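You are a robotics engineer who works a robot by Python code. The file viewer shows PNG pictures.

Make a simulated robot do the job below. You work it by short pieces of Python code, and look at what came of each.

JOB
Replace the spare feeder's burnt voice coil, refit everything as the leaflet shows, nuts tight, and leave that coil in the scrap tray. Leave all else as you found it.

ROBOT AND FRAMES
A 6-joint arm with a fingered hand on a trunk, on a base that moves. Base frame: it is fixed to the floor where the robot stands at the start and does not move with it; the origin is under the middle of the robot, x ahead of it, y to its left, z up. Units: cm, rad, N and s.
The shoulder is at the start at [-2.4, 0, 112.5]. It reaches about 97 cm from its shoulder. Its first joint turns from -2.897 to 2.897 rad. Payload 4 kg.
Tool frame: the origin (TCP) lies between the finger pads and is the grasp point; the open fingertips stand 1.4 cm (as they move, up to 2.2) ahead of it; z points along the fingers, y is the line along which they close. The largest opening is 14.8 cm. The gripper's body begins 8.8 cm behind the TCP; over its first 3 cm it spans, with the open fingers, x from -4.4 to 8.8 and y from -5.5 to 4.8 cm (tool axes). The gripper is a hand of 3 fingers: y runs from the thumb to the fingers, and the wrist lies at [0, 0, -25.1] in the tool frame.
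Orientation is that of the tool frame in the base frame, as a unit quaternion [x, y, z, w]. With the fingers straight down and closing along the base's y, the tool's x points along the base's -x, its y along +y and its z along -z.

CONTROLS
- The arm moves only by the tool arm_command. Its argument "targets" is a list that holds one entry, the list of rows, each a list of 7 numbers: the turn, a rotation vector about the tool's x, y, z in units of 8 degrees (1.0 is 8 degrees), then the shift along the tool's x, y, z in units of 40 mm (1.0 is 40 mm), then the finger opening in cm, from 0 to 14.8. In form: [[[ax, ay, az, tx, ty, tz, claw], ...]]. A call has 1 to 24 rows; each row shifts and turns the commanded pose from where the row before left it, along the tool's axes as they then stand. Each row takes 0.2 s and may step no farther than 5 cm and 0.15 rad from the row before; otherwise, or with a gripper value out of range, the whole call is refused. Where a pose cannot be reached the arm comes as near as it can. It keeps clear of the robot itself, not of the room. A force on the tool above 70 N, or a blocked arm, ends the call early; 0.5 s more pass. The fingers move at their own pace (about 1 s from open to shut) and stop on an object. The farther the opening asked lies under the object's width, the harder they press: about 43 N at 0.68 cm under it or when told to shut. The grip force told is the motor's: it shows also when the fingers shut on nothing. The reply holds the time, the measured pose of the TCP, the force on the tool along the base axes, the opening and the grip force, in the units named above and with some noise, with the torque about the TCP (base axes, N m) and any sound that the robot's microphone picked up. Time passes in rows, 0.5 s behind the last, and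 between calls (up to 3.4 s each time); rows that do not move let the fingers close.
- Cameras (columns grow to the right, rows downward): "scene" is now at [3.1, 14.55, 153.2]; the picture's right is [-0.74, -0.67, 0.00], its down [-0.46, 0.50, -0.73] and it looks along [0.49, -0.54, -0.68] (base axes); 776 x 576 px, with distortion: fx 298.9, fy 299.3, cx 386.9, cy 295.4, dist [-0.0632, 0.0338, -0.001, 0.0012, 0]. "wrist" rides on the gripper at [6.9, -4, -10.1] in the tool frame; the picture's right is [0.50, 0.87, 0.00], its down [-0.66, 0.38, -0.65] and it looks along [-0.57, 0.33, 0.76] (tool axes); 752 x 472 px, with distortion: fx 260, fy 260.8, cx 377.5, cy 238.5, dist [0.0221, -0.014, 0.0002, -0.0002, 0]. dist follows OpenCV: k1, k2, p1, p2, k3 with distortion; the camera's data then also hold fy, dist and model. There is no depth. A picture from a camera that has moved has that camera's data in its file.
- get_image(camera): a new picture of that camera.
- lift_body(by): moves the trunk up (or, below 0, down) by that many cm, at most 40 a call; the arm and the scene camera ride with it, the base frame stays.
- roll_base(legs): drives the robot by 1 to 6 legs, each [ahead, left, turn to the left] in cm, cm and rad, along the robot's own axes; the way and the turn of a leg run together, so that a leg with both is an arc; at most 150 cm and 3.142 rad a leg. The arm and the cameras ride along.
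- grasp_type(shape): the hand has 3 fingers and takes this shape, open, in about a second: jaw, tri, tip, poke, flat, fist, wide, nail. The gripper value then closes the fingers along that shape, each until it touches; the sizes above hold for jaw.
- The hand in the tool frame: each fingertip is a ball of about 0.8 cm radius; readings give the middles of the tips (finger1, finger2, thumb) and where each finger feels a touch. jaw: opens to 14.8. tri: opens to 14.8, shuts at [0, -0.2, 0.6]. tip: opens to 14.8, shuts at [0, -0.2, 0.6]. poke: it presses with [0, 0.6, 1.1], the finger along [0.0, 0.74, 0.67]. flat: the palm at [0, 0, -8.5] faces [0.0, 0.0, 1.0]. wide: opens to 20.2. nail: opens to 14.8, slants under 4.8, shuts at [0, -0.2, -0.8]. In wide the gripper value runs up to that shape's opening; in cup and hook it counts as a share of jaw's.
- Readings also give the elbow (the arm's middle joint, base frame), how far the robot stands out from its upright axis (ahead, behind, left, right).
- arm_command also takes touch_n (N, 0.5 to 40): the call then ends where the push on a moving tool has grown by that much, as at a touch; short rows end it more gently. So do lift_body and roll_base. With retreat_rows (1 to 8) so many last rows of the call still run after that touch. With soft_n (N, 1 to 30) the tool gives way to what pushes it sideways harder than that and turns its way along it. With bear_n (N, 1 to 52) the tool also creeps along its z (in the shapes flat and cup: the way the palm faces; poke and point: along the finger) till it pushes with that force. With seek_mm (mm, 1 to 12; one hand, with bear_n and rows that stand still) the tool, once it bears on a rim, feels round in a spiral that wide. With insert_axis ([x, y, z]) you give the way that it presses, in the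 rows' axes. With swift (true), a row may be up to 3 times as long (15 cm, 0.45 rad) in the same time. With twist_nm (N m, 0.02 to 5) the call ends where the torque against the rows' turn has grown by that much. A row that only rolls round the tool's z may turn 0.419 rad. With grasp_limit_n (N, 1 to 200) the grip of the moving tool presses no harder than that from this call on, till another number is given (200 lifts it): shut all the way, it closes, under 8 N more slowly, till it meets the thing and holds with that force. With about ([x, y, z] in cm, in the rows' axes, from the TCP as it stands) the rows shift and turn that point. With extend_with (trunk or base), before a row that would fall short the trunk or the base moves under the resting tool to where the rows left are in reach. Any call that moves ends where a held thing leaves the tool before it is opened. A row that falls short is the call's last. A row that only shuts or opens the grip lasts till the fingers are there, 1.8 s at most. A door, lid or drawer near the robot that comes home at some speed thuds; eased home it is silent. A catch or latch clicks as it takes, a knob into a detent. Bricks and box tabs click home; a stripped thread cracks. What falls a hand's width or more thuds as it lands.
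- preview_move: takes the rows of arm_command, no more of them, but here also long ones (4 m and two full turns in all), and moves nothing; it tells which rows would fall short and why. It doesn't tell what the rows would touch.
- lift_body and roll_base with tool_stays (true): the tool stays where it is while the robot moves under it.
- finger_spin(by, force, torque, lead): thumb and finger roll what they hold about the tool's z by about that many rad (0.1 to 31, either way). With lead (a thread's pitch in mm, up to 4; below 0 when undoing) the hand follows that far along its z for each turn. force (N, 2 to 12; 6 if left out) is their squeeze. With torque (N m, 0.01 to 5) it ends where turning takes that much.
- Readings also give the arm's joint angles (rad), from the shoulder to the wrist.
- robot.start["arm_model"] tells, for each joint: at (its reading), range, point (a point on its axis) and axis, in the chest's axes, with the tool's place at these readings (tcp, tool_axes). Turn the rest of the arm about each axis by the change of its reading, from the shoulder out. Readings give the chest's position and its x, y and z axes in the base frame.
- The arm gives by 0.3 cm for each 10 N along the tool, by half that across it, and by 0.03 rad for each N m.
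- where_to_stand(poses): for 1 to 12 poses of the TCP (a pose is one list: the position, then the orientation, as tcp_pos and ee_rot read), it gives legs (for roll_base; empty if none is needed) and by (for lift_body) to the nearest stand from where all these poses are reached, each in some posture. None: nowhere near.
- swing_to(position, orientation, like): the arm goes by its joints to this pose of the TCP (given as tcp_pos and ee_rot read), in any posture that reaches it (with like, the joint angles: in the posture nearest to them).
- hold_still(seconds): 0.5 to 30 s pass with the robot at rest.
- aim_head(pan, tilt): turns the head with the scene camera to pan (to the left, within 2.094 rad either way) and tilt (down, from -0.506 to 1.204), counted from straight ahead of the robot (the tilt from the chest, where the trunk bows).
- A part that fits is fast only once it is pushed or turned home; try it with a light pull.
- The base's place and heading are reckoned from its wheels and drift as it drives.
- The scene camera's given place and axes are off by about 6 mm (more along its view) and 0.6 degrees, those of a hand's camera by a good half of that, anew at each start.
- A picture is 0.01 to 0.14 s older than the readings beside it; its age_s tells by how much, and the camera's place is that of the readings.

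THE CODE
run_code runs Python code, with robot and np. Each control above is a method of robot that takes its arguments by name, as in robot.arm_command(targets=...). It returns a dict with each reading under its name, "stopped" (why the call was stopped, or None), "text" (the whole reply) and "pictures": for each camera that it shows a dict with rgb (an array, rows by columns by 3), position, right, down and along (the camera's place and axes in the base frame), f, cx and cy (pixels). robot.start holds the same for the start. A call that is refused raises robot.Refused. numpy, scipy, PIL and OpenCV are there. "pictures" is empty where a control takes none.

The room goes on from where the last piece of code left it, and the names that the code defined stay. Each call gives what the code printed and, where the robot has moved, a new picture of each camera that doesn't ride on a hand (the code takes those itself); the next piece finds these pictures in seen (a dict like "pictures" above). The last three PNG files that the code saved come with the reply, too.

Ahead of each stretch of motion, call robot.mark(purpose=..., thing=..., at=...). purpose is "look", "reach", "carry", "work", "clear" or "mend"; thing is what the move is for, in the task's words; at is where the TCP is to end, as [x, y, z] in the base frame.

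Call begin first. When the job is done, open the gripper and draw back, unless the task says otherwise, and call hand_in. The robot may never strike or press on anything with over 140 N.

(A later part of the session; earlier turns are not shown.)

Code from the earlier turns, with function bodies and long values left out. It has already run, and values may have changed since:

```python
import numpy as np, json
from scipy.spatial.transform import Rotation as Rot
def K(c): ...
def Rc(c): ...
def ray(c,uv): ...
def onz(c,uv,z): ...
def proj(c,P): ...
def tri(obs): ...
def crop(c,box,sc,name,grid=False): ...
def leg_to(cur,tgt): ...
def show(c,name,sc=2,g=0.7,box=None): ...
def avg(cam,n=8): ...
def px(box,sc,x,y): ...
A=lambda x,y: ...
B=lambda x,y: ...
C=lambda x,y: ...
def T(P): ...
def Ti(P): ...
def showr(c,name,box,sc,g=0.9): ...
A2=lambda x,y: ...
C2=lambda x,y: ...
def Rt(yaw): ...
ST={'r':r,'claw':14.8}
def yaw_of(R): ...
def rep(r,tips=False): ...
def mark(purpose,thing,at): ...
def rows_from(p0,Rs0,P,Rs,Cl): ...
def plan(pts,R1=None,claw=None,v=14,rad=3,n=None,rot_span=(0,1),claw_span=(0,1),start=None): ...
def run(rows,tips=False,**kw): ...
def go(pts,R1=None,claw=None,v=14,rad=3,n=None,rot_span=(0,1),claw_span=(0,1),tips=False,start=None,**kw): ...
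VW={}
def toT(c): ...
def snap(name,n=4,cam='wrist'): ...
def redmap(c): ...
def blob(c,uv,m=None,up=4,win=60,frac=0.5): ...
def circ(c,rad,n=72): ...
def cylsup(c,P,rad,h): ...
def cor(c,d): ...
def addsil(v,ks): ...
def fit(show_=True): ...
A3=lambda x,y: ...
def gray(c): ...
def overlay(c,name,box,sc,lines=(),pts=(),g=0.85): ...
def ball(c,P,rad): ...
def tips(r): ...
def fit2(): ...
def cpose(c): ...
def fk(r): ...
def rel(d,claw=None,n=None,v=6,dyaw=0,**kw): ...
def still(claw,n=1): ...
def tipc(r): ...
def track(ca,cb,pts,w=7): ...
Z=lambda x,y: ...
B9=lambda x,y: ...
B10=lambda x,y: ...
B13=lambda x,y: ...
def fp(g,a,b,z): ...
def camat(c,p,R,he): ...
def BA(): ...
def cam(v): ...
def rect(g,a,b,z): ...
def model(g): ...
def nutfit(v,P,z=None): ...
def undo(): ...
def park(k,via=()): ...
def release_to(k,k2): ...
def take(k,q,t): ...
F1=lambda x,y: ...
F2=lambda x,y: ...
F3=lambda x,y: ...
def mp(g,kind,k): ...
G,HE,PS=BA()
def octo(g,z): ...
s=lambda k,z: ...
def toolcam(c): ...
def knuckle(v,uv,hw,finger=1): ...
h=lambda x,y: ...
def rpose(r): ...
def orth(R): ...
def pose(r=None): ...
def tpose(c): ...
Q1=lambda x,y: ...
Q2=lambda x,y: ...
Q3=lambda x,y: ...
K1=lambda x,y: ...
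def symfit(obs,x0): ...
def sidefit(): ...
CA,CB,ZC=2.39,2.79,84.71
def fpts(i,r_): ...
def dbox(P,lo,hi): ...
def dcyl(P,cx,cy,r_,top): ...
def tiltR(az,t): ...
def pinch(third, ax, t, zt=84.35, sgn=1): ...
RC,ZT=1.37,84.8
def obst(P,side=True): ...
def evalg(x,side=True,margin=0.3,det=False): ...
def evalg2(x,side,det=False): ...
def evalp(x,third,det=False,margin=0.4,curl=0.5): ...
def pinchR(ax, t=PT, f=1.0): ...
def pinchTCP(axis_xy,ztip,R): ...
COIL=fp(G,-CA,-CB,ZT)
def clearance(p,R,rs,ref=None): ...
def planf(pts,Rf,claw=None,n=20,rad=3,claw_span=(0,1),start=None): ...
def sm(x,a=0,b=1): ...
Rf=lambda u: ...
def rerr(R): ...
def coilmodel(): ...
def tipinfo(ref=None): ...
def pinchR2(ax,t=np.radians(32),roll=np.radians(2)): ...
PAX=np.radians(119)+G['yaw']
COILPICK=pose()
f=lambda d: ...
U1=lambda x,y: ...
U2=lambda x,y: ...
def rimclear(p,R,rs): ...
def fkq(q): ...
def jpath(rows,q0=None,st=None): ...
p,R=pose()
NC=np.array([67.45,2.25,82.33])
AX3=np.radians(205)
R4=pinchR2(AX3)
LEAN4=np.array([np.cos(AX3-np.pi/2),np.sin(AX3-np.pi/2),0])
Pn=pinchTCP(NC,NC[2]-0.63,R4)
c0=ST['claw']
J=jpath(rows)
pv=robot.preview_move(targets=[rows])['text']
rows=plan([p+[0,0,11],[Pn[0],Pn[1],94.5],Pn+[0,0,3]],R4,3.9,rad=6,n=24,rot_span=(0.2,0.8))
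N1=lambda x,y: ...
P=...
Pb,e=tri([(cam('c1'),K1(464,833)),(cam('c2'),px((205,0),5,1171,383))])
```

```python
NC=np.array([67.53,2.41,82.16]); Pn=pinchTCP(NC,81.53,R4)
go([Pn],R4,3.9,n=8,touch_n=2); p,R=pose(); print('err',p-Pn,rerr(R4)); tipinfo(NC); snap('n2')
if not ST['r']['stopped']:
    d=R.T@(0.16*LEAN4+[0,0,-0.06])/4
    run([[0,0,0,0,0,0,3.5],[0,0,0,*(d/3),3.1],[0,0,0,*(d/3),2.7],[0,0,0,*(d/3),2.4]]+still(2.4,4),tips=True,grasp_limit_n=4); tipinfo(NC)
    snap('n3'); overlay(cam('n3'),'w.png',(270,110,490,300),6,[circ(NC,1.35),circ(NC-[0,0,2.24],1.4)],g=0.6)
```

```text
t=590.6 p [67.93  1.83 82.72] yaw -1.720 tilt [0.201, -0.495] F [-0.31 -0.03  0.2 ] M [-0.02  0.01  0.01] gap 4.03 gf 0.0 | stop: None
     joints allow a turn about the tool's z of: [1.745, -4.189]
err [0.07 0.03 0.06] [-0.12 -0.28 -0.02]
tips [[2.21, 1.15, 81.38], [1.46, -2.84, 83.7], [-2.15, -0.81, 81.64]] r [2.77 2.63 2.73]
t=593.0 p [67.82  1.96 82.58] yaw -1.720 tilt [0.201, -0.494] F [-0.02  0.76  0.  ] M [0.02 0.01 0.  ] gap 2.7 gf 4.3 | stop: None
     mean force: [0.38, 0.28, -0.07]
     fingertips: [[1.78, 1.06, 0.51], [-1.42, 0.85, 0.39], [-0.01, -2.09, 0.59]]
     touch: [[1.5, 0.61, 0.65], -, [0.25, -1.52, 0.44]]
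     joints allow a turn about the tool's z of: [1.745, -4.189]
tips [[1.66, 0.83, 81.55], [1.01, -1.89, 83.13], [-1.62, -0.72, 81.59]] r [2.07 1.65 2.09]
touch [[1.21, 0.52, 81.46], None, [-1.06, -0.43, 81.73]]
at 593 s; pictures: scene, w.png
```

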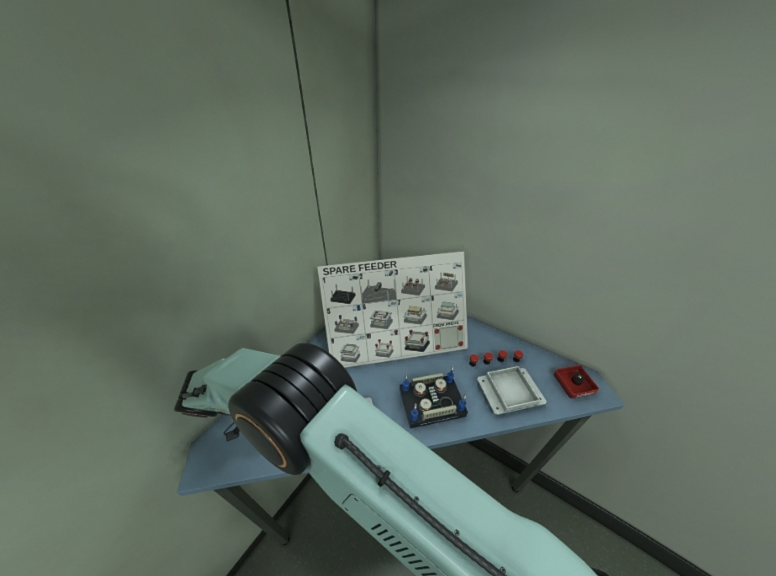

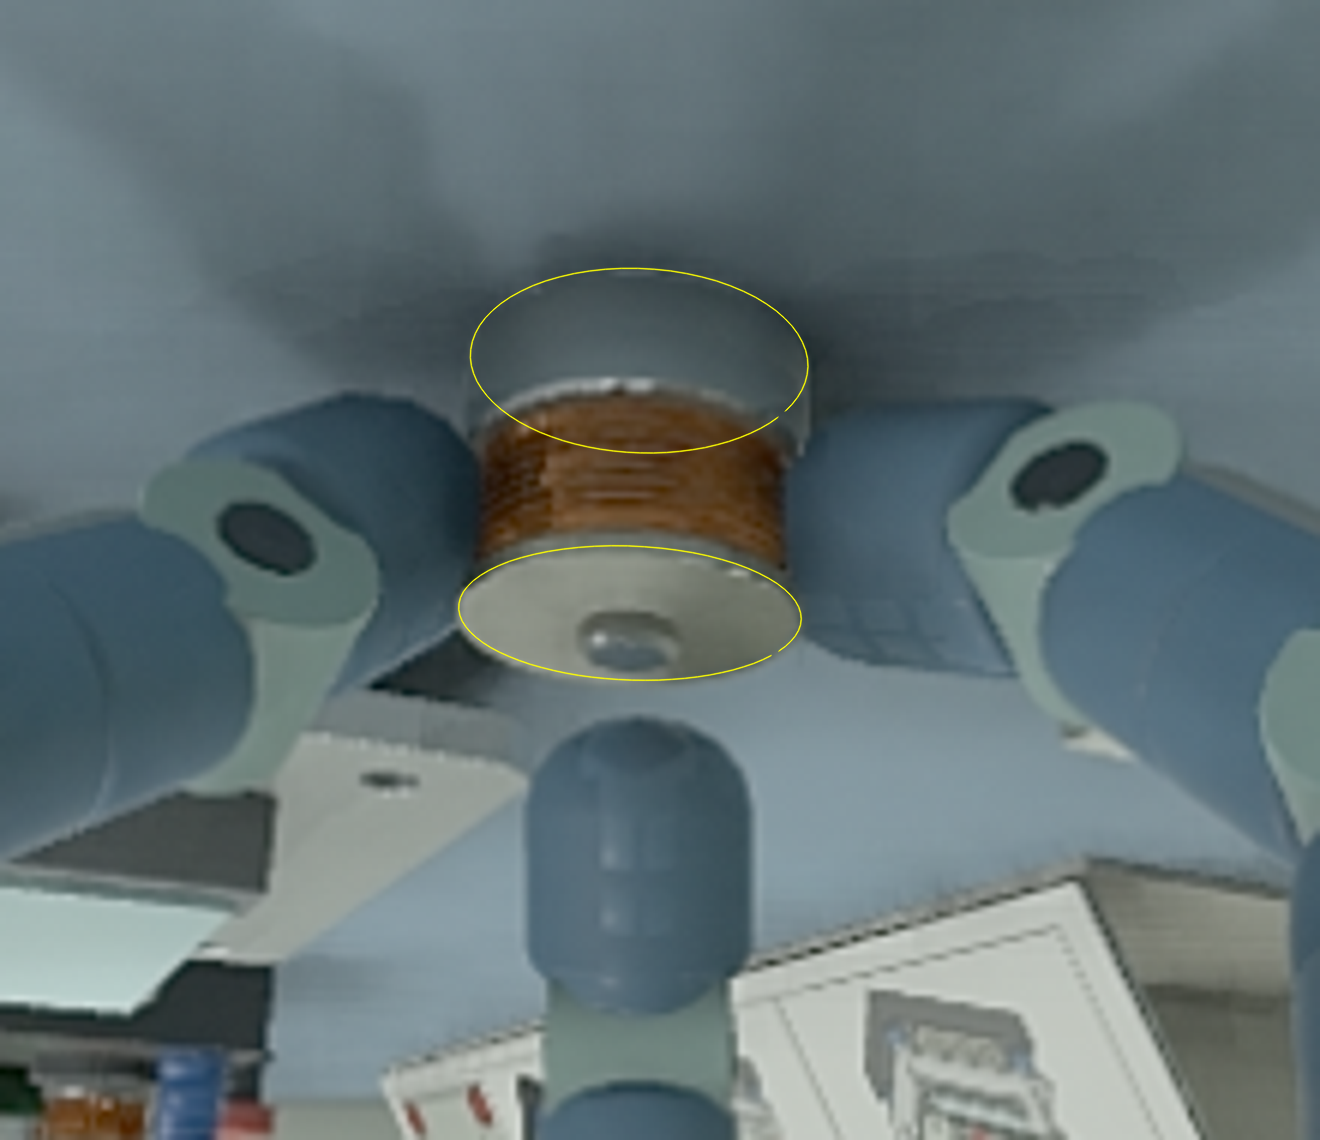

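```python
p,R=tpose(VW['n3']); HELD=R.T@(NC-p); HAX=R.T@np.array([0,0,1.]); print(HELD)
Ri=Rot.from_euler('z',PAX-AX3).as_matrix()@R; SEAT=np.array([62.65,-36.455,84.8]); Pi=SEAT-Ri@HELD; print(Pi,COILPICK[0],np.degrees(Rot.from_matrix(Ri@COILPICK[1].T).as_rotvec()))
mark('carry','new voice coil',Pi)
r=rel([0,0,1.2],n=4,tips=True); snap('n4')
if not r['stopped']:
    p,R=pose()
    rows=plan([[p[0],p[1],93.3],[Pi[0],Pi[1],93.3],Pi+[0,0,2.5]],Ri,2.4,rad=3,n=24,rot_span=(0.25,0.85))
    pv=robot.preview_move(targets=[rows])['text']; print(pv,max(np.linalg.norm(r_[:3])*np.radians(8) for r_ in rows))
    if pv.startswith('every'):
        run(rows,tips=True); snap('n5'); p,R=tpose(VW['n5']); print('err',p-Pi,rerr(Ri))
        top=p+R@HELD
        overlay(cam('n5'),'w.png',(250,50,510,280),5.5,[circ(top,1.35),circ(top-[0,0,2.24],1.4),circ(np.r_[SEAT[:2],83.0],1.47),rect(G,2,.7,84.68),circ(fp(G,CA,-CB,ZT),1.35)],g=0.55)
```

```text
[ 0.55 -0.38  0.08]
[ 62.22 -36.77  85.22] [ 62.27 -36.74  85.32] [-0.16  0.39  0.14]
t=594.0 p [67.79  1.93 83.79] yaw -1.720 tilt [0.201, -0.494] F [ 0.04  1.12 -0.9 ] M [-0.01  0.02 -0.02] gap 2.69 gf 4.1 | stop: None
     fingertips: [[1.78, 1.06, 0.51], [-1.26, 0.83, 0.37], [-0.01, -2.09, 0.59]]
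     touch: [[1.38, 0.54, 0.49], -, [0.24, -1.64, 0.35]]
     joints allow a turn about the tool's z of: [1.745, -4.189]
every row is in reach
fingertips at the last pose, as now bent (base frame): [[42.1, -61.2, 86.7], [39.9, -59.6, 88.2], [41.8, -57.5, 86.7]] 0.1386861846060595
t=599.0 p [ 62.35 -36.8   87.69] yaw 3.066 tilt [-0.482, -0.24] F [-0.43  0.46 -0.6 ] M [0.   0.   0.01] gap 2.63 gf 3.5 | stop: None
     fingertips: [[1.77, 1.05, 0.58], [-1.26, 0.83, 0.37], [-0.01, -2.09, 0.59]]
     touch: [[1.36, 0.58, 0.48], -, [0.33, -1.62, 0.48]]
     joints allow a turn about the tool's z of: [1.222, -4.712]
err [ 0.11 -0.04  2.47] [-0.21  0.29  0.11]
at 599 s; pictures: scene, w.png
```

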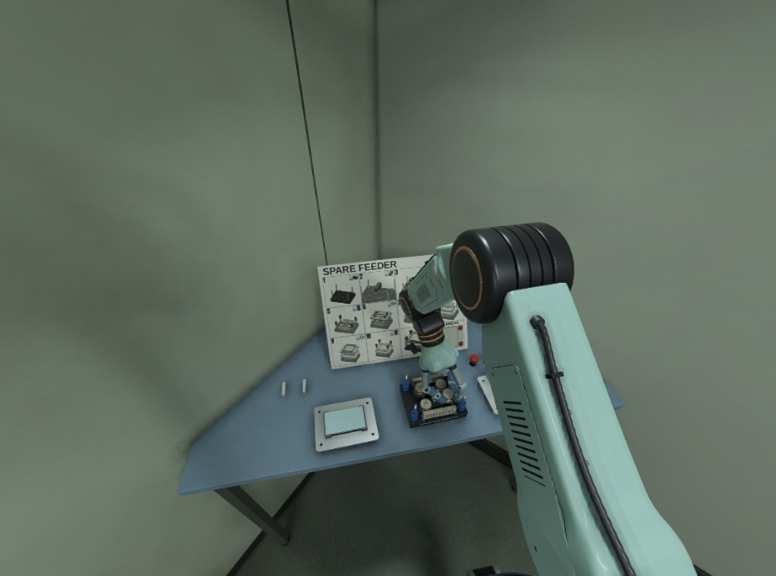

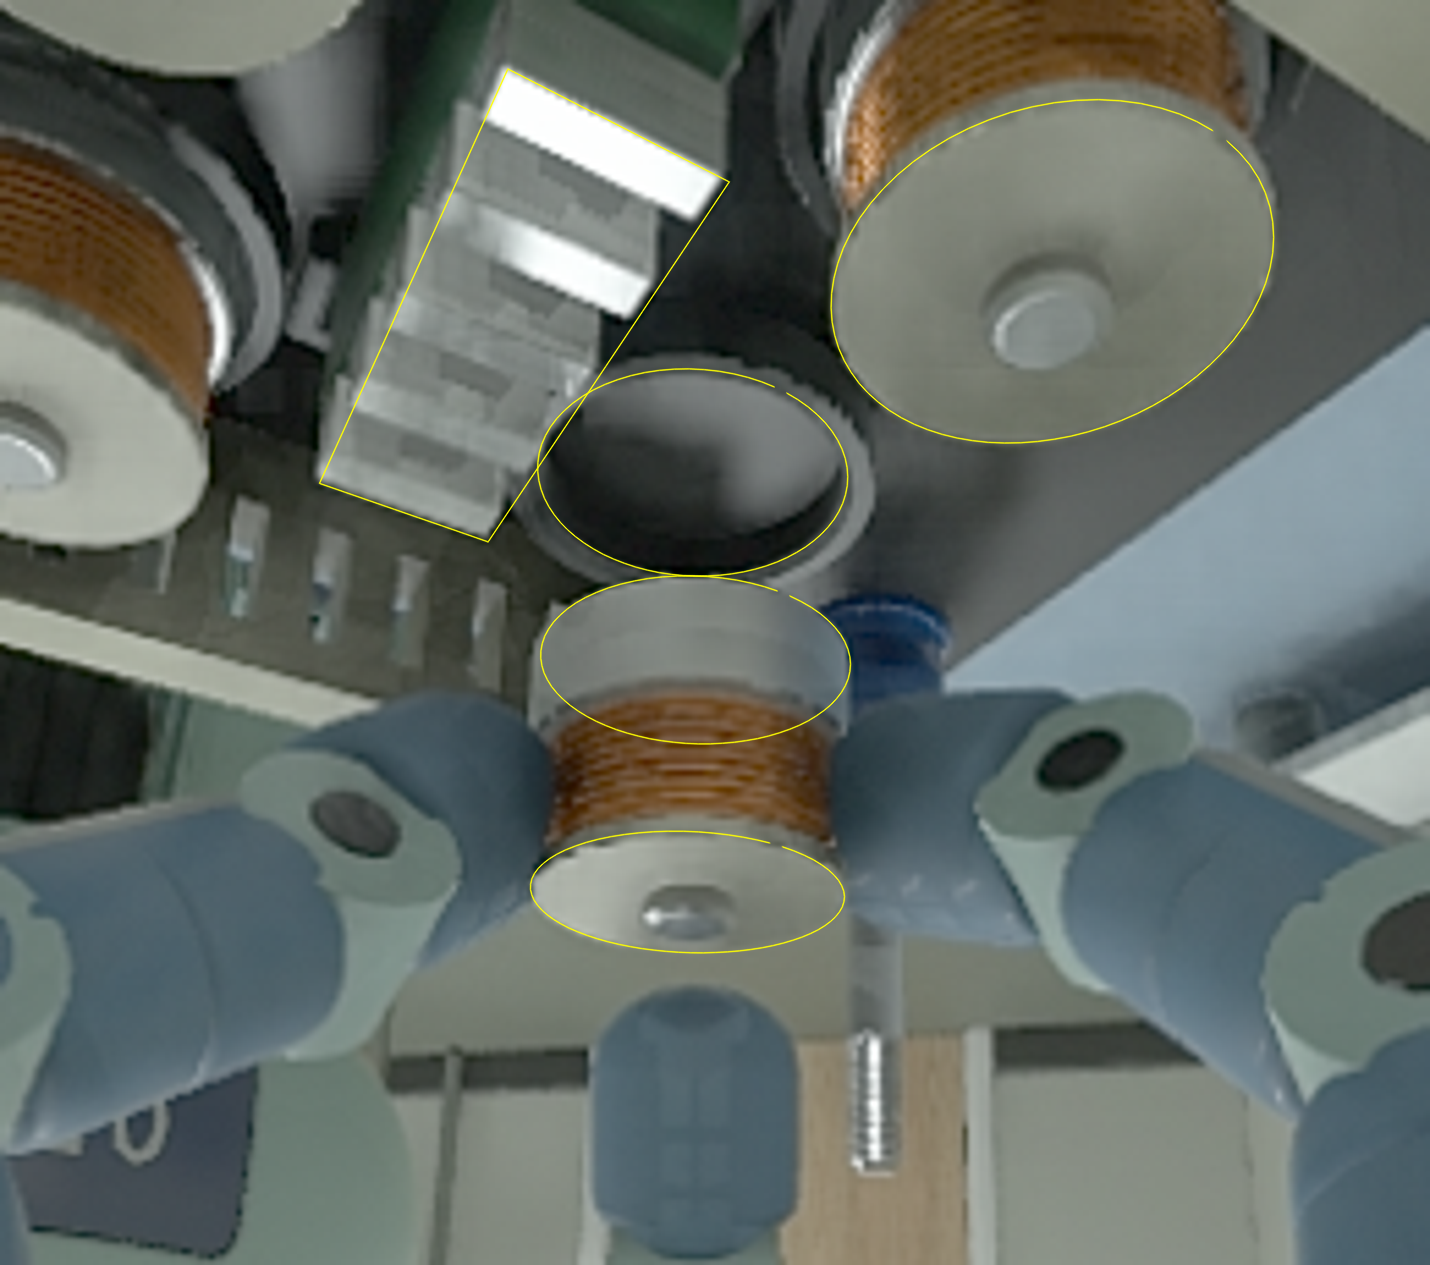

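```python
def coilview(v,name='w.png'):
    p,R=tpose(VW[v]); top=p+R@HELD; print('coil top',top,'from seat',top-SEAT,'bottom',top-2.24*(R@HAX)-SEAT)
    overlay(cam(v),name,(280,90,480,260),7,[circ(top,1.35),circ(top-2.24*(R@HAX),1.4),circ(np.r_[SEAT[:2],83.0],1.47),rect(G,2,.7,84.68),circ(fp(G,CA,-CB,ZT),1.35)],g=0.5)
go([Pi+[0.01,0,0.65]],Ri,2.4,n=6,touch_n=1.5,tips=True)
snap('n6',6); coilview('n6'); show(VW['n6'],'a.png',sc=7,g=0.5,box=(280,90,480,260))
```

```text
t=600.5 p [ 62.28 -36.75  85.88] yaw 3.068 tilt [-0.474, -0.232] F [-0.38  0.59 -1.3 ] M [ 0.    0.04 -0.01] gap 2.64 gf 4.1 | stop: None
     fingertips: [[1.71, 1.08, 0.5], [-1.26, 0.83, 0.37], [-0.01, -2.09, 0.59]]
     touch: [[1.32, 0.57, 0.48], -, [0.34, -1.65, 0.4]]
     joints allow a turn about the tool's z of: [1.222, -4.712]
coil top [ 62.7  -36.43  85.47] from seat [0.05 0.02 0.67] bottom [ 0.07  0.03 -1.57]
at 601 s; pictures: scene, w.png, a.png
```

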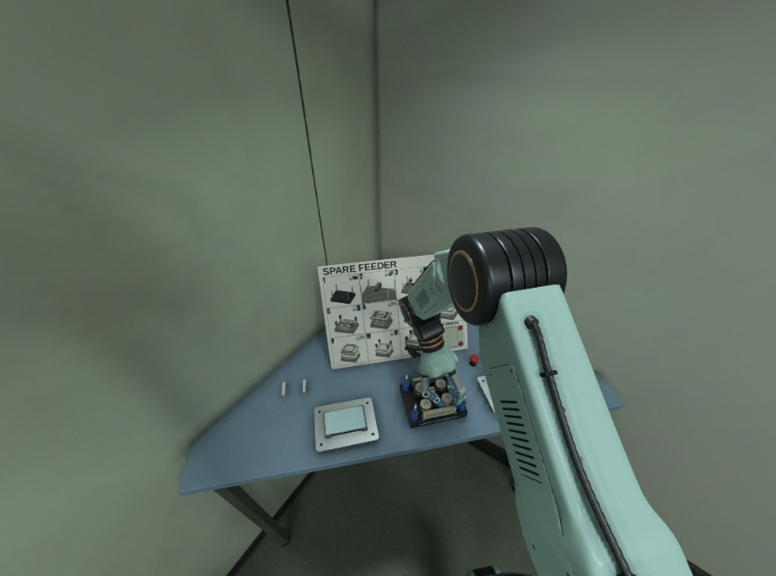

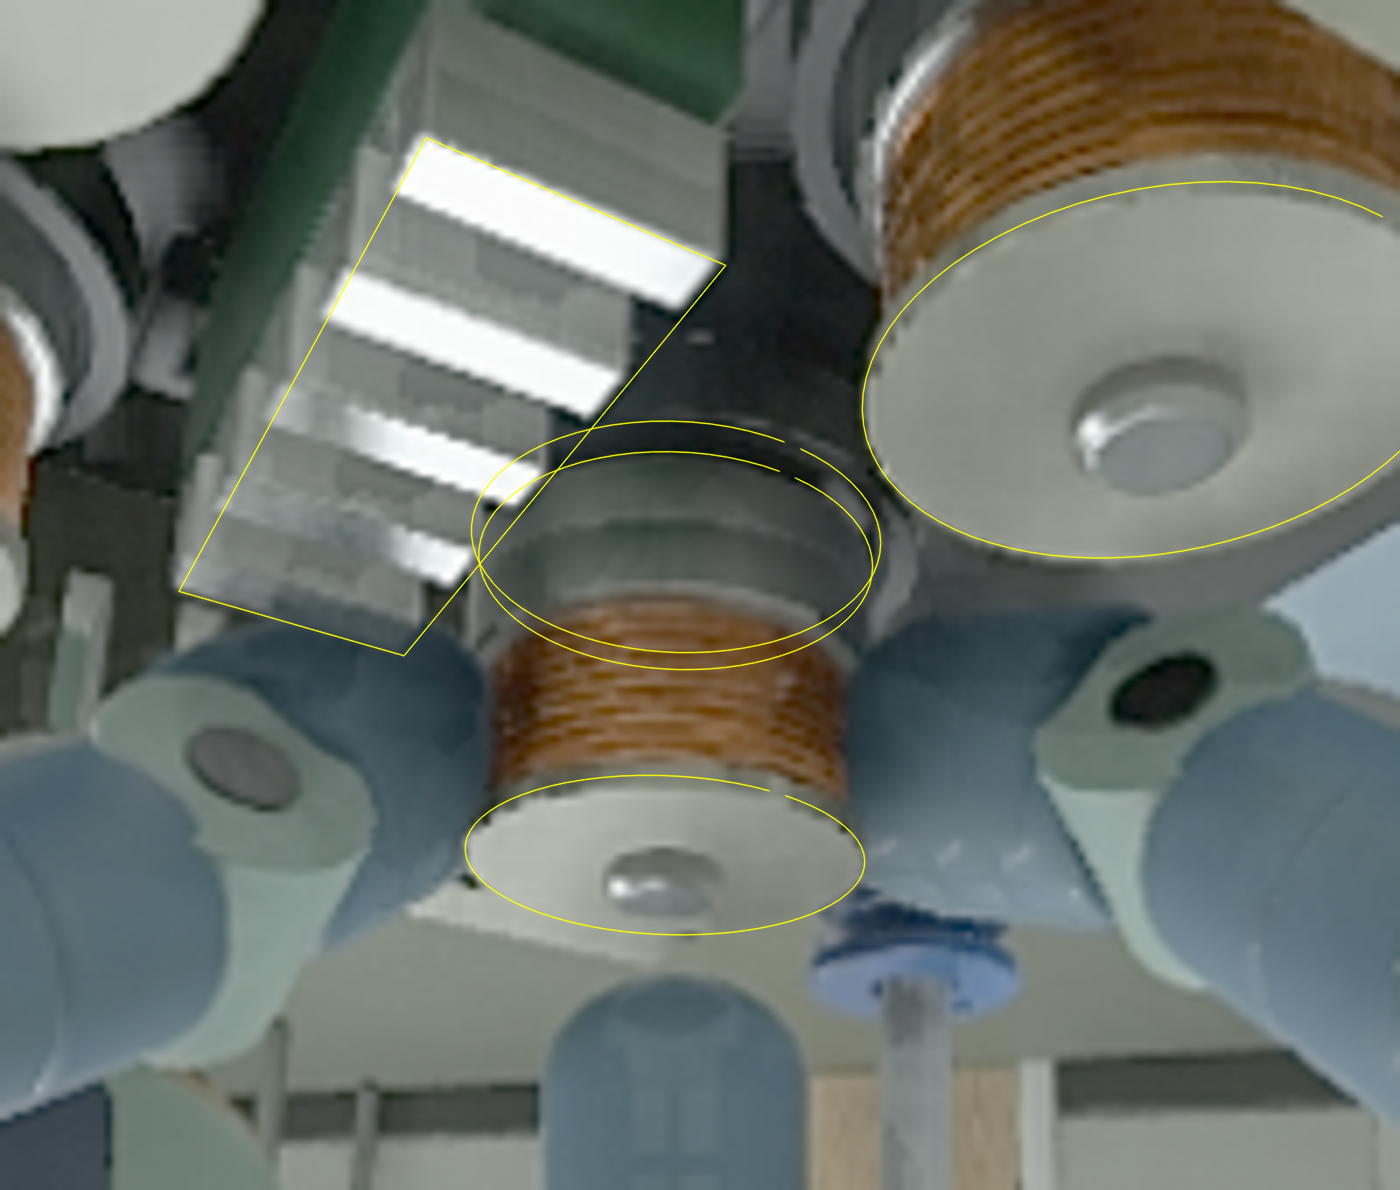

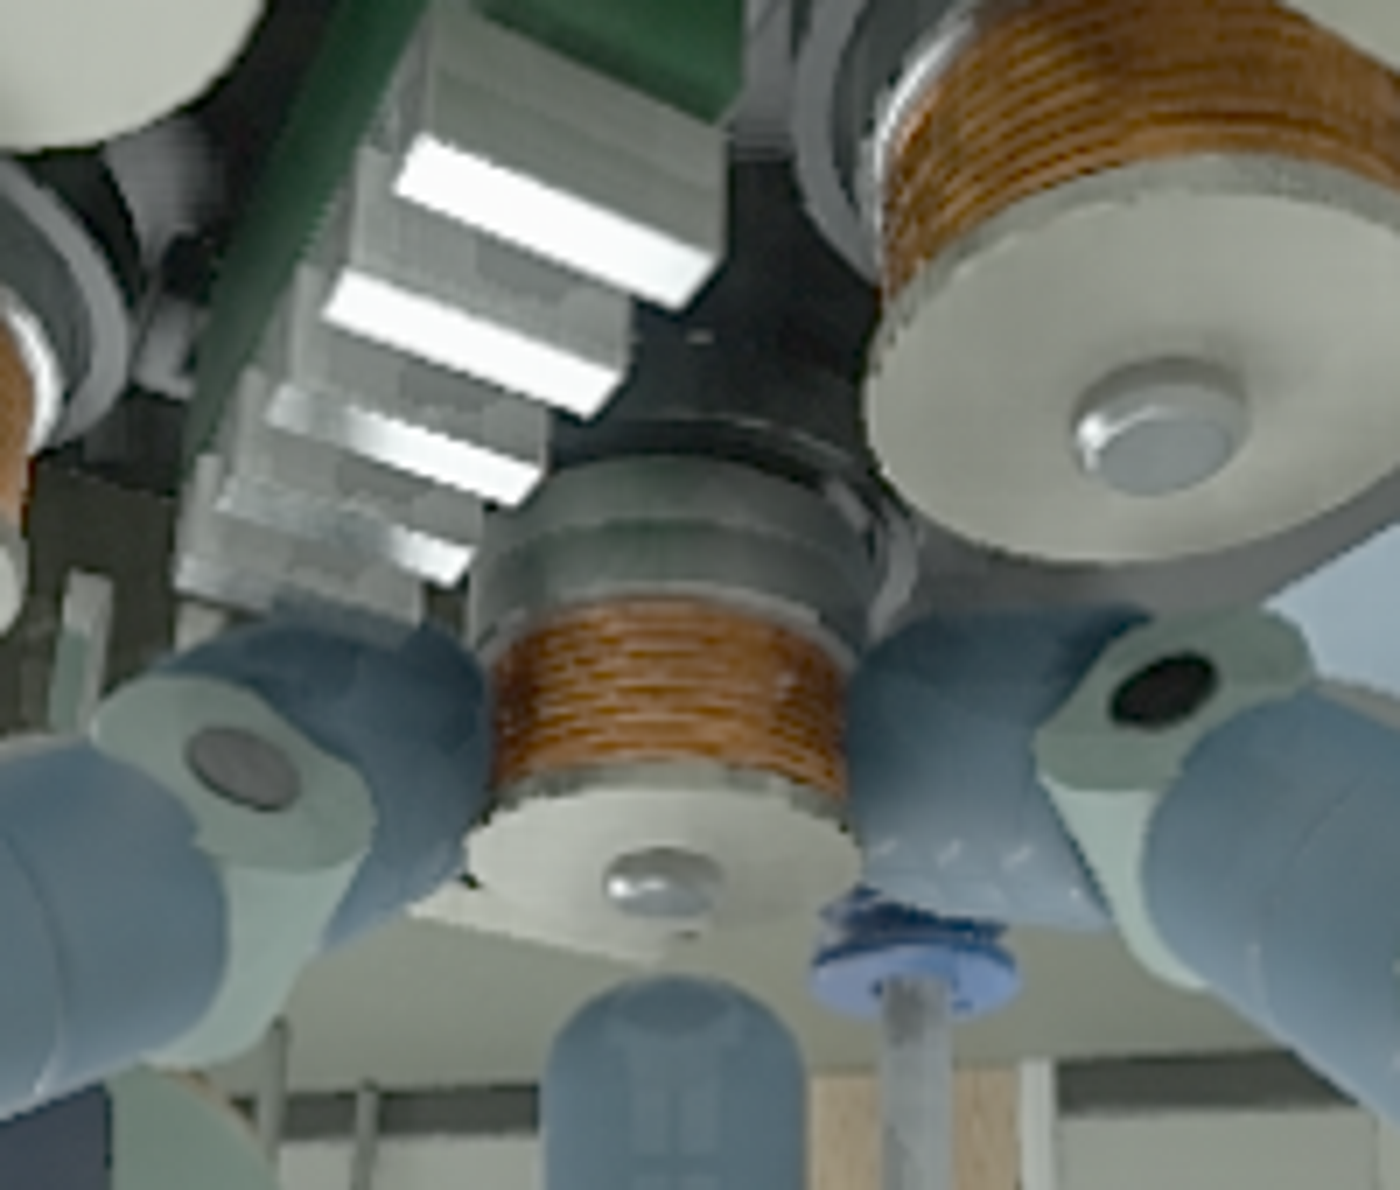

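```python
p,R=pose()
rows=rows_from(p,R,[p+[-.035,-.04,z] for z in(-.1,-.22,-.34,-.46,-.58,-.68)],[R]*6,[2.4]*6)
run(rows,touch_n=1.8,tips=True); tipinfo()
snap('n7',6); coilview('n7'); show(VW['n7'],'a.png',sc=7,g=0.5,box=(280,90,480,260))
```

```text
t=602.1 p [ 62.17 -36.78  85.51] yaw 3.069 tilt [-0.473, -0.233] F [-0.8  0.3  0.2] M [0.01 0.05 0.03] gap 2.57 gf 4.0 | stop: stopped in row 6: the force on the tool changed by as much as was asked; the commanded pose now lies on the row's line, as far along as the tool got
     fingertips: [[1.85, 1.11, 0.62], [-1.26, 0.83, 0.37], [-0.01, -2.09, 0.59]]
     touch: [[1.39, 0.52, 0.61], -, [0.28, -1.56, 0.49]]
     joints allow a turn about the tool's z of: [1.222, -4.712]
     stopped in row 6: the force on the tool changed by as much as was asked; the commanded pose now lies on the row's line, as far along as the tool got
tips [[0.91, -1.66, 84.37], [-1.72, -1.13, 85.98], [-0.89, 1.57, 84.52]] r [2.16 1.51 2.09]
touch [[0.48, -1.06, 84.45], None, [-0.56, 1.06, 84.59]]
coil top [ 62.59 -36.47  85.1 ] from seat [-0.06 -0.01  0.3 ] bottom [-0.05 -0.   -1.94]
at 602 s; pictures: scene, w.png, a.png
```

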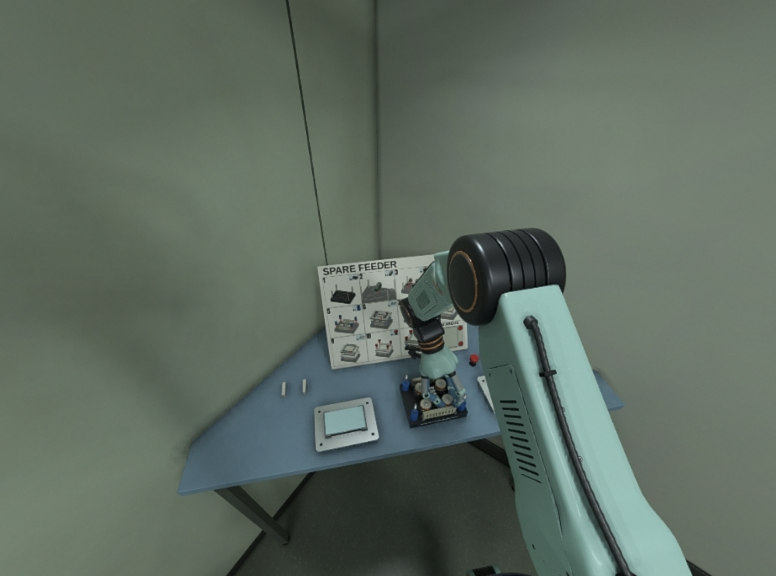

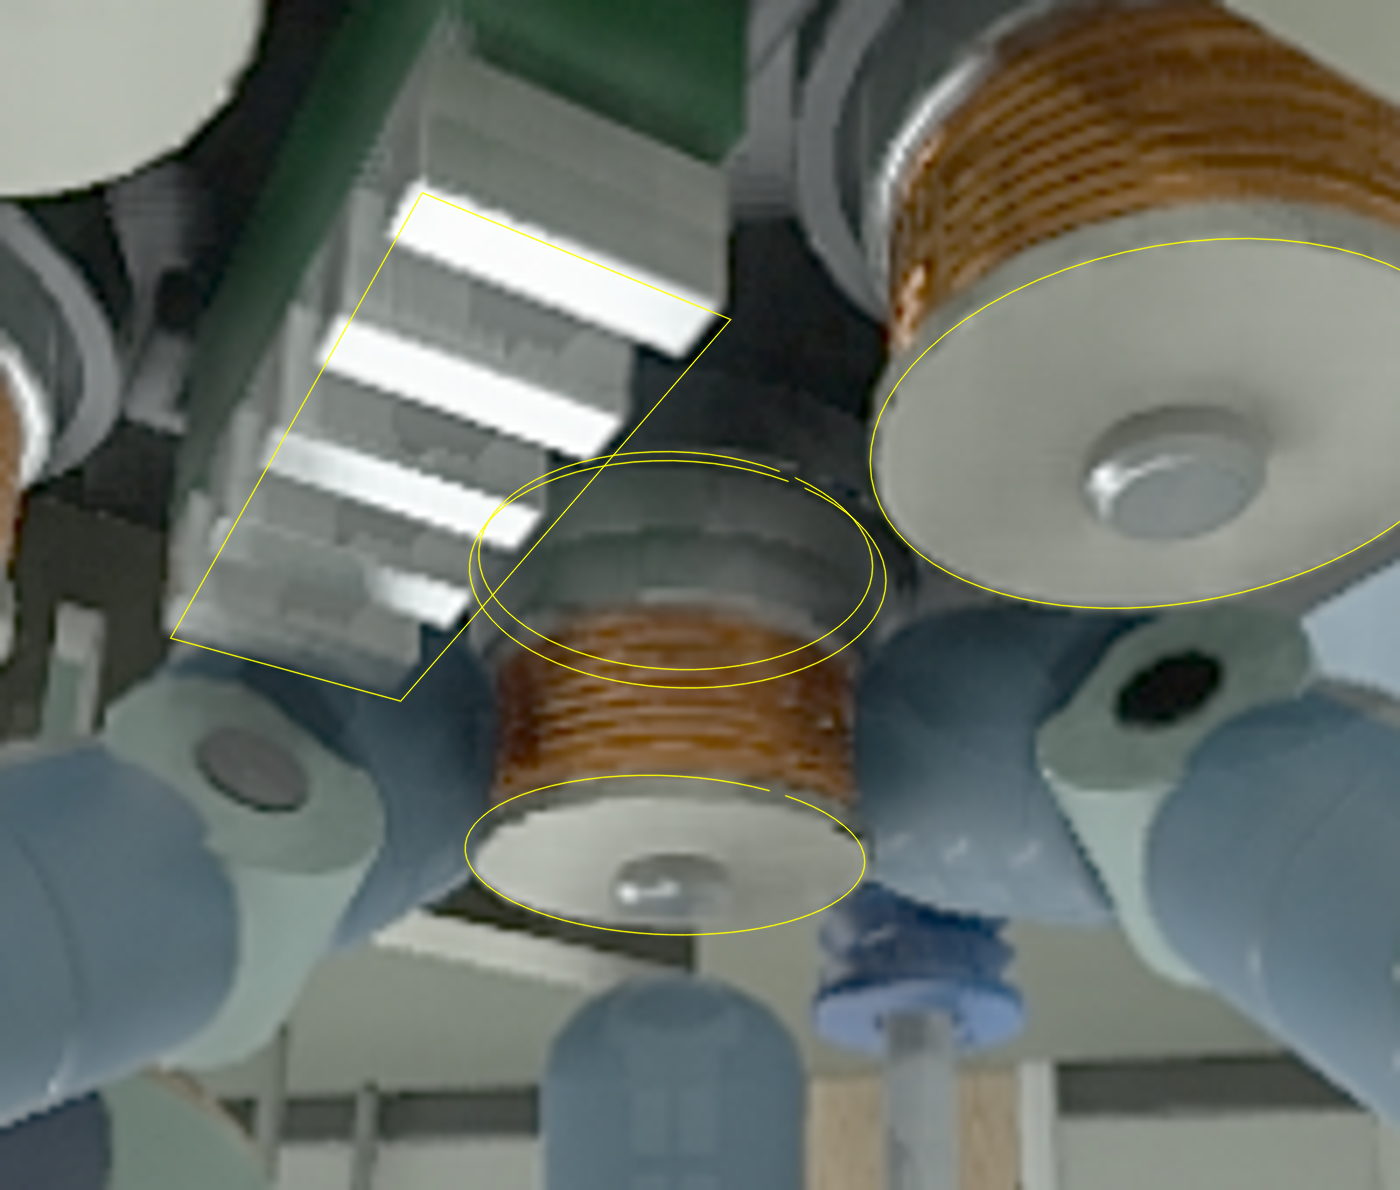

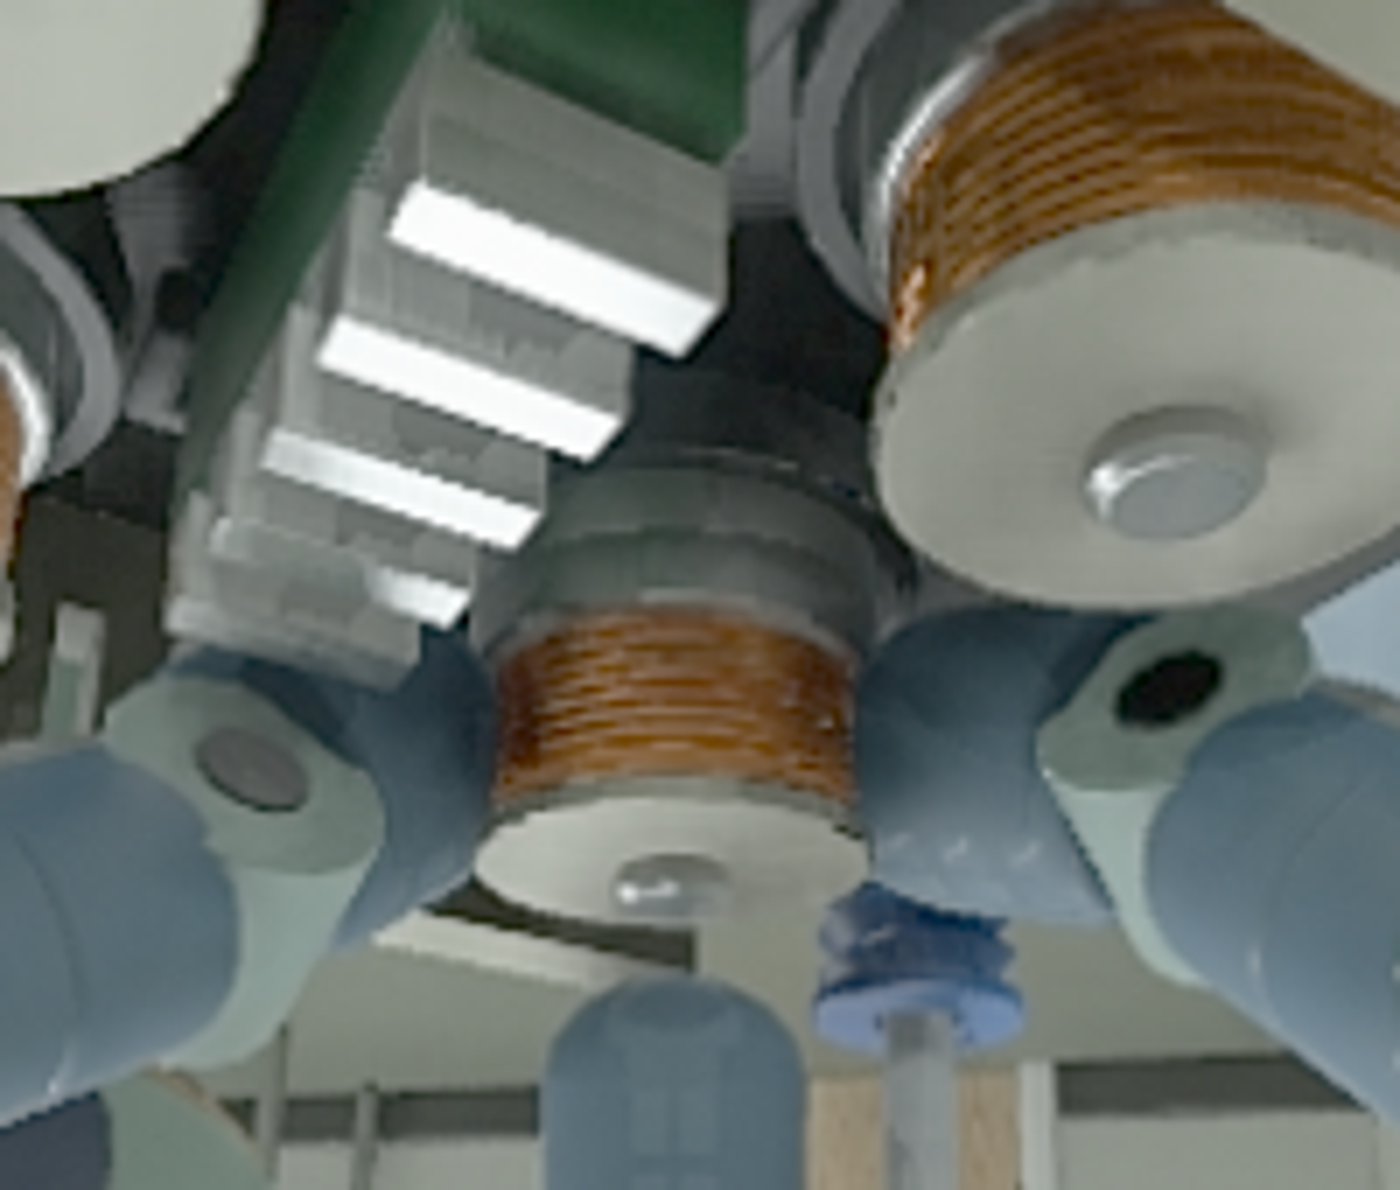

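```python
def enh(c,name,box,sc,lo,hi,lines=(),g=0.6):
    c2=dict(c); c2['rgb']=np.clip((c['rgb']-lo)/(hi-lo),0,1)*255; overlay(c2,name,box,sc,lines,g=g)
enh(cam('n5'),'a.png',(335,105,420,170),16,5,110,[circ(np.r_[SEAT[:2],z],r_) for z,r_ in[(83.0,1.47),(82.56,1.47),(83.0,1.72)]])
snap('n7b',12)
enh(cam('n7b'),'b.png',(335,135,420,230),14,3,90)
enh(cam('c7'),'c.png',(335,135,420,230),14,3,70)
```

```text
at 602 s; pictures: a.png, b.png, c.png
```

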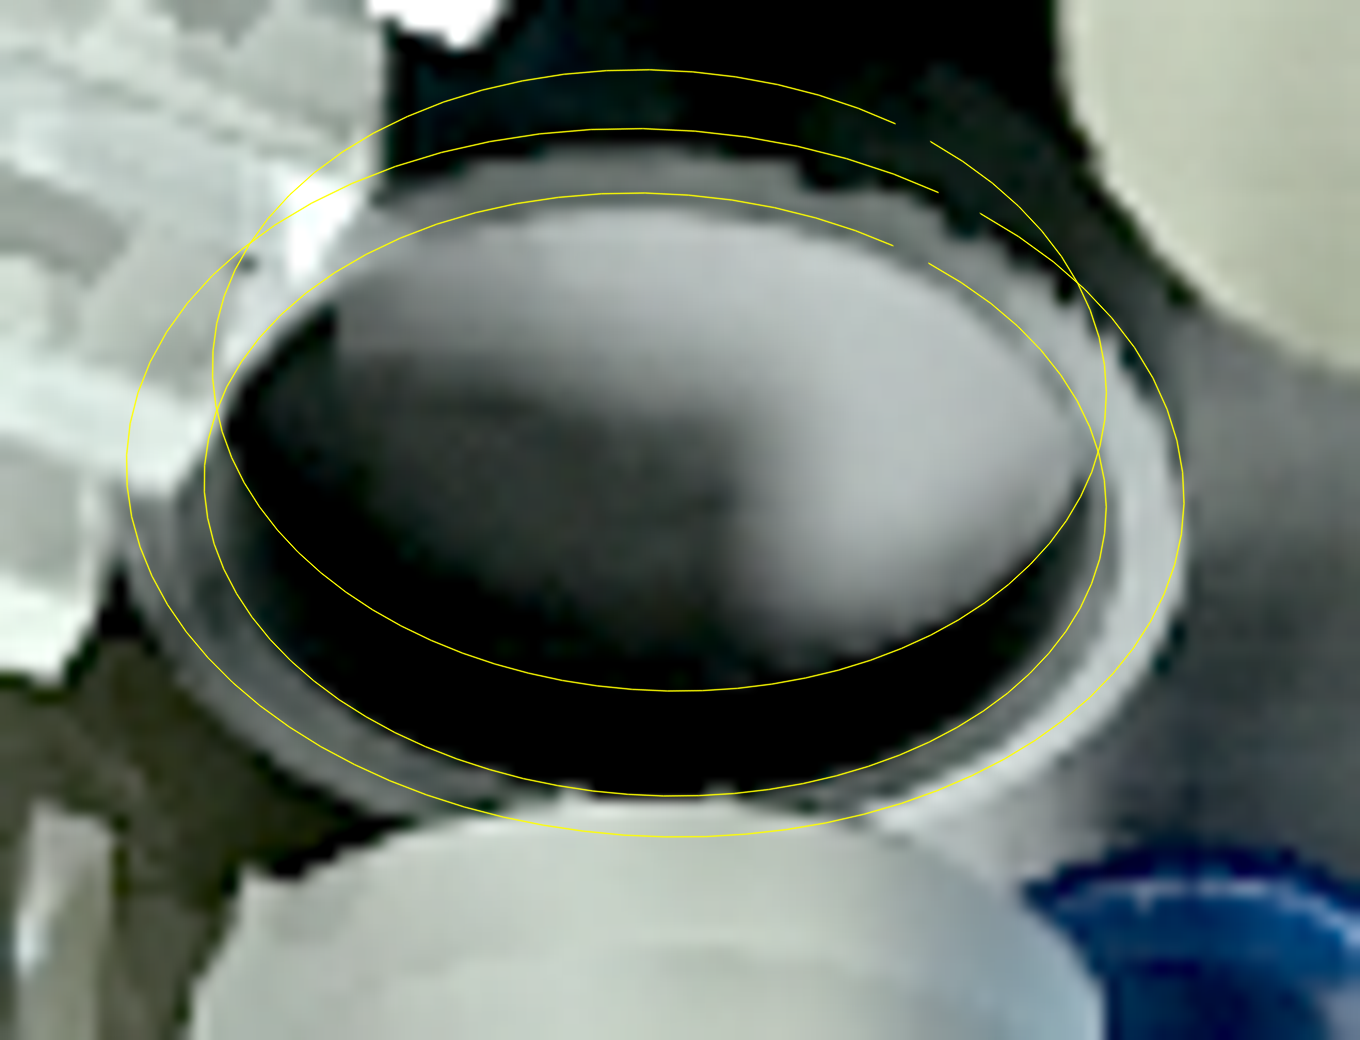

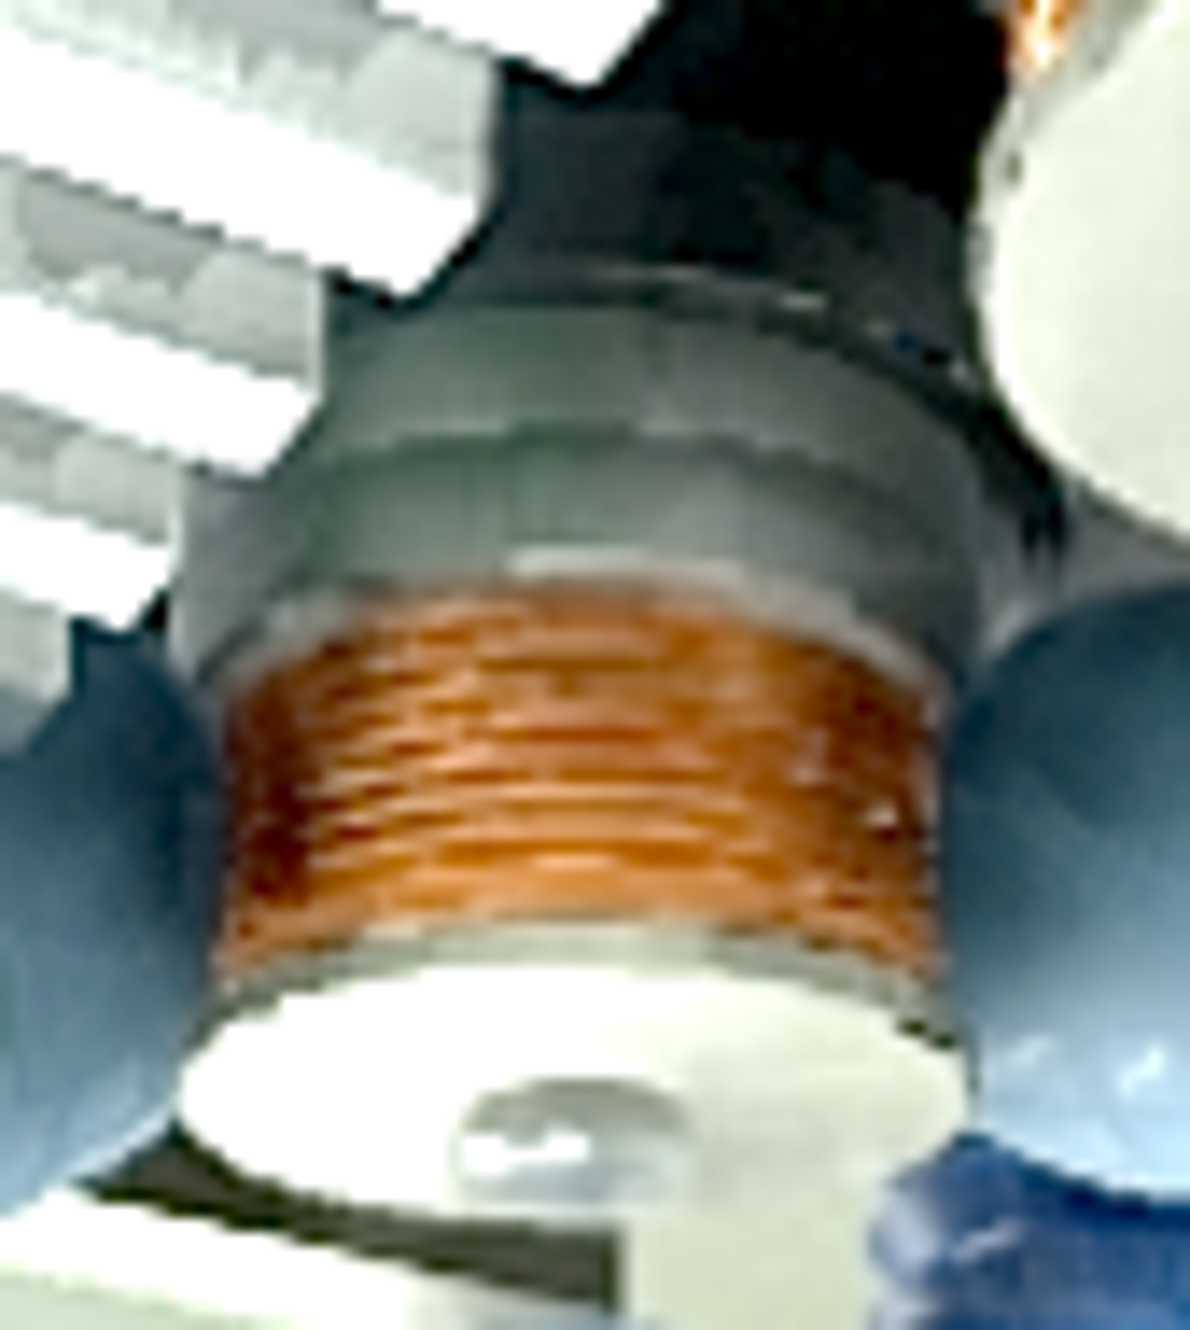

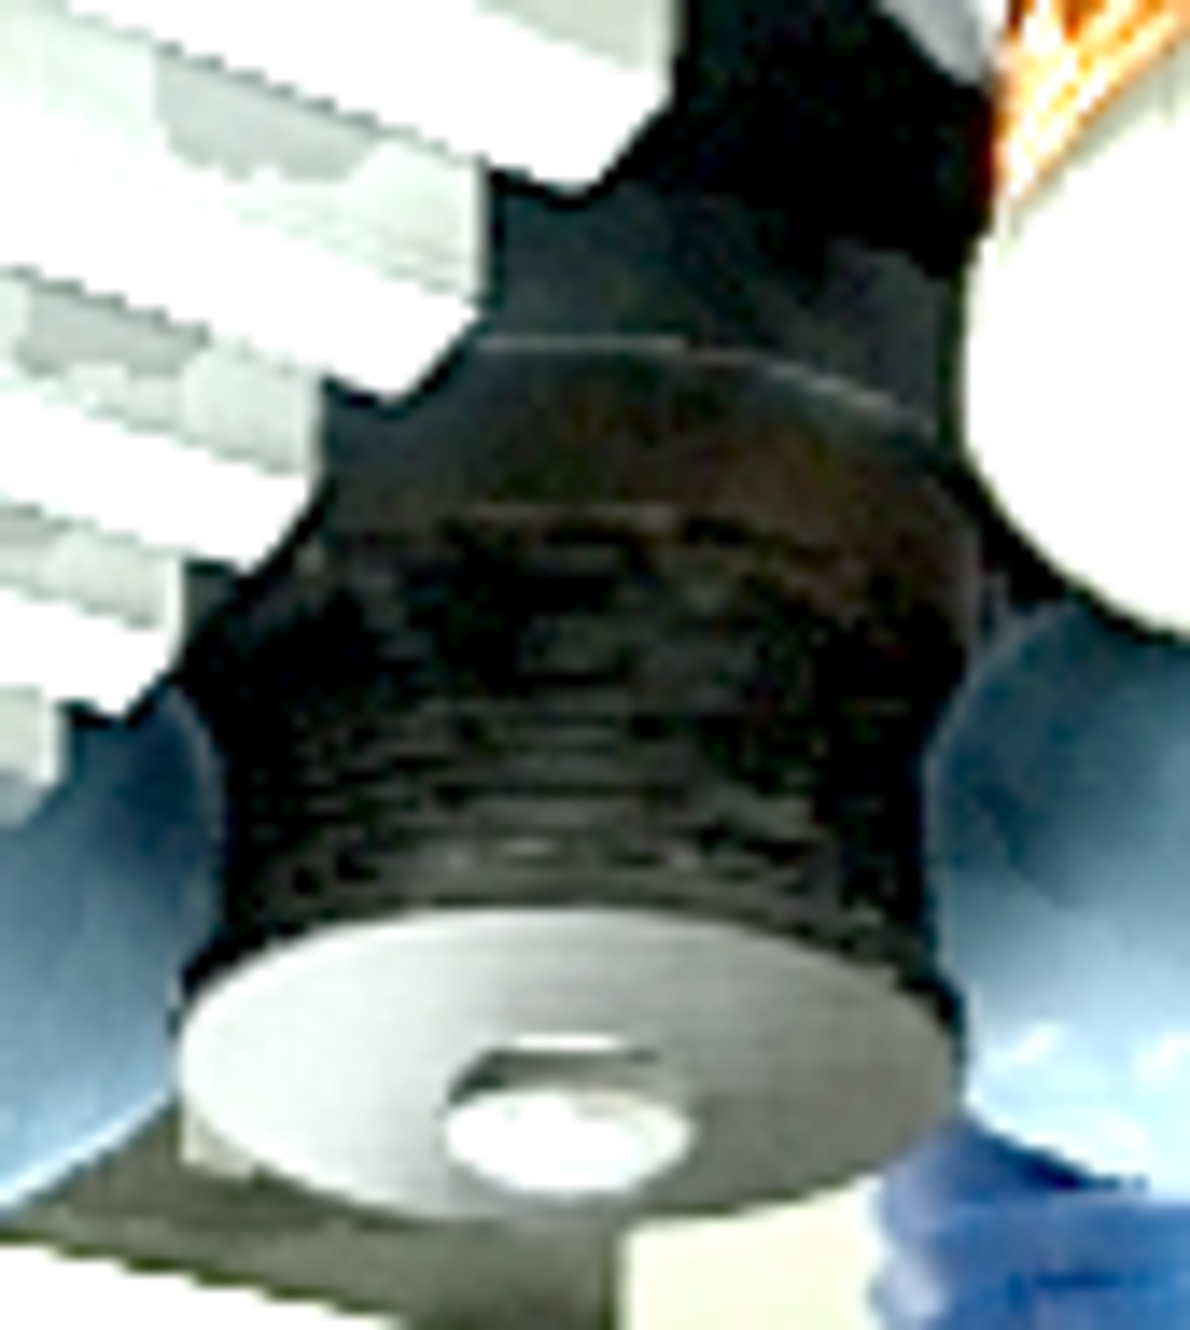

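```python
c=snap('n8',6)
show(c,'a.png',2,0.6)
coilview('n8','w.png')
show(c,'b.png',7,0.5,(280,90,480,260))
print(pose()); print(ST['r']['text'])
```

```text
coil top [ 62.59 -36.47  85.1 ] from seat [-0.06 -0.01  0.3 ] bottom [-0.05 -0.   -1.94]
(array([ 62.17, -36.78,  85.51]), array([[ 0.88,  0.06, -0.47],
       [-0.06, -0.97, -0.23],
       [-0.47,  0.23, -0.85]]))
time_s: 602.1
tcp_pos: [41.2, -59.38, 85.6]
ee_rot: [0.939, -0.207, -0.266, 0.066]
ft_force: [-0.6, 0.6, 0.2]
moment: [0.03, 0.04, 0.03]
finger_gap: 2.57
grasp_force: 4.0
shape: tip
fingertips: [[1.85, 1.11, 0.62], [-1.26, 0.83, 0.37], [-0.01, -2.09, 0.59]]
touch: [[1.39, 0.52, 0.61], -, [0.28, -1.56, 0.49]]
joint angles: [-0.035, 0.763, 0.0, 1.637, -0.248, 1.136, 1.773]
elbow: [33.24, -50.47, 133.15]
joints allow a turn about the tool's z of: [1.222, -4.712]
trunk travel left (down, up): [-27.5, 4.2]
robot x, y, heading: [6.24, -38.83, -0.433]
stands out: [58.0, 27.8, 35.0, 26.0]
chest position: [1.51, -36.71, 112.88]
chest axes: [[0.8993, -0.4168, -0.1322], [0.4205, 0.9073, 0.0], [0.1199, -0.0556, 0.9912]]
head pan, tilt: [-0.201, 0.719]
stopped in row 6: the force on the tool changed by as much as was asked; the commanded pose now lies on the row's line, as far along as the tool got
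at 602 s; pictures: a.png, w.png, b.png
```

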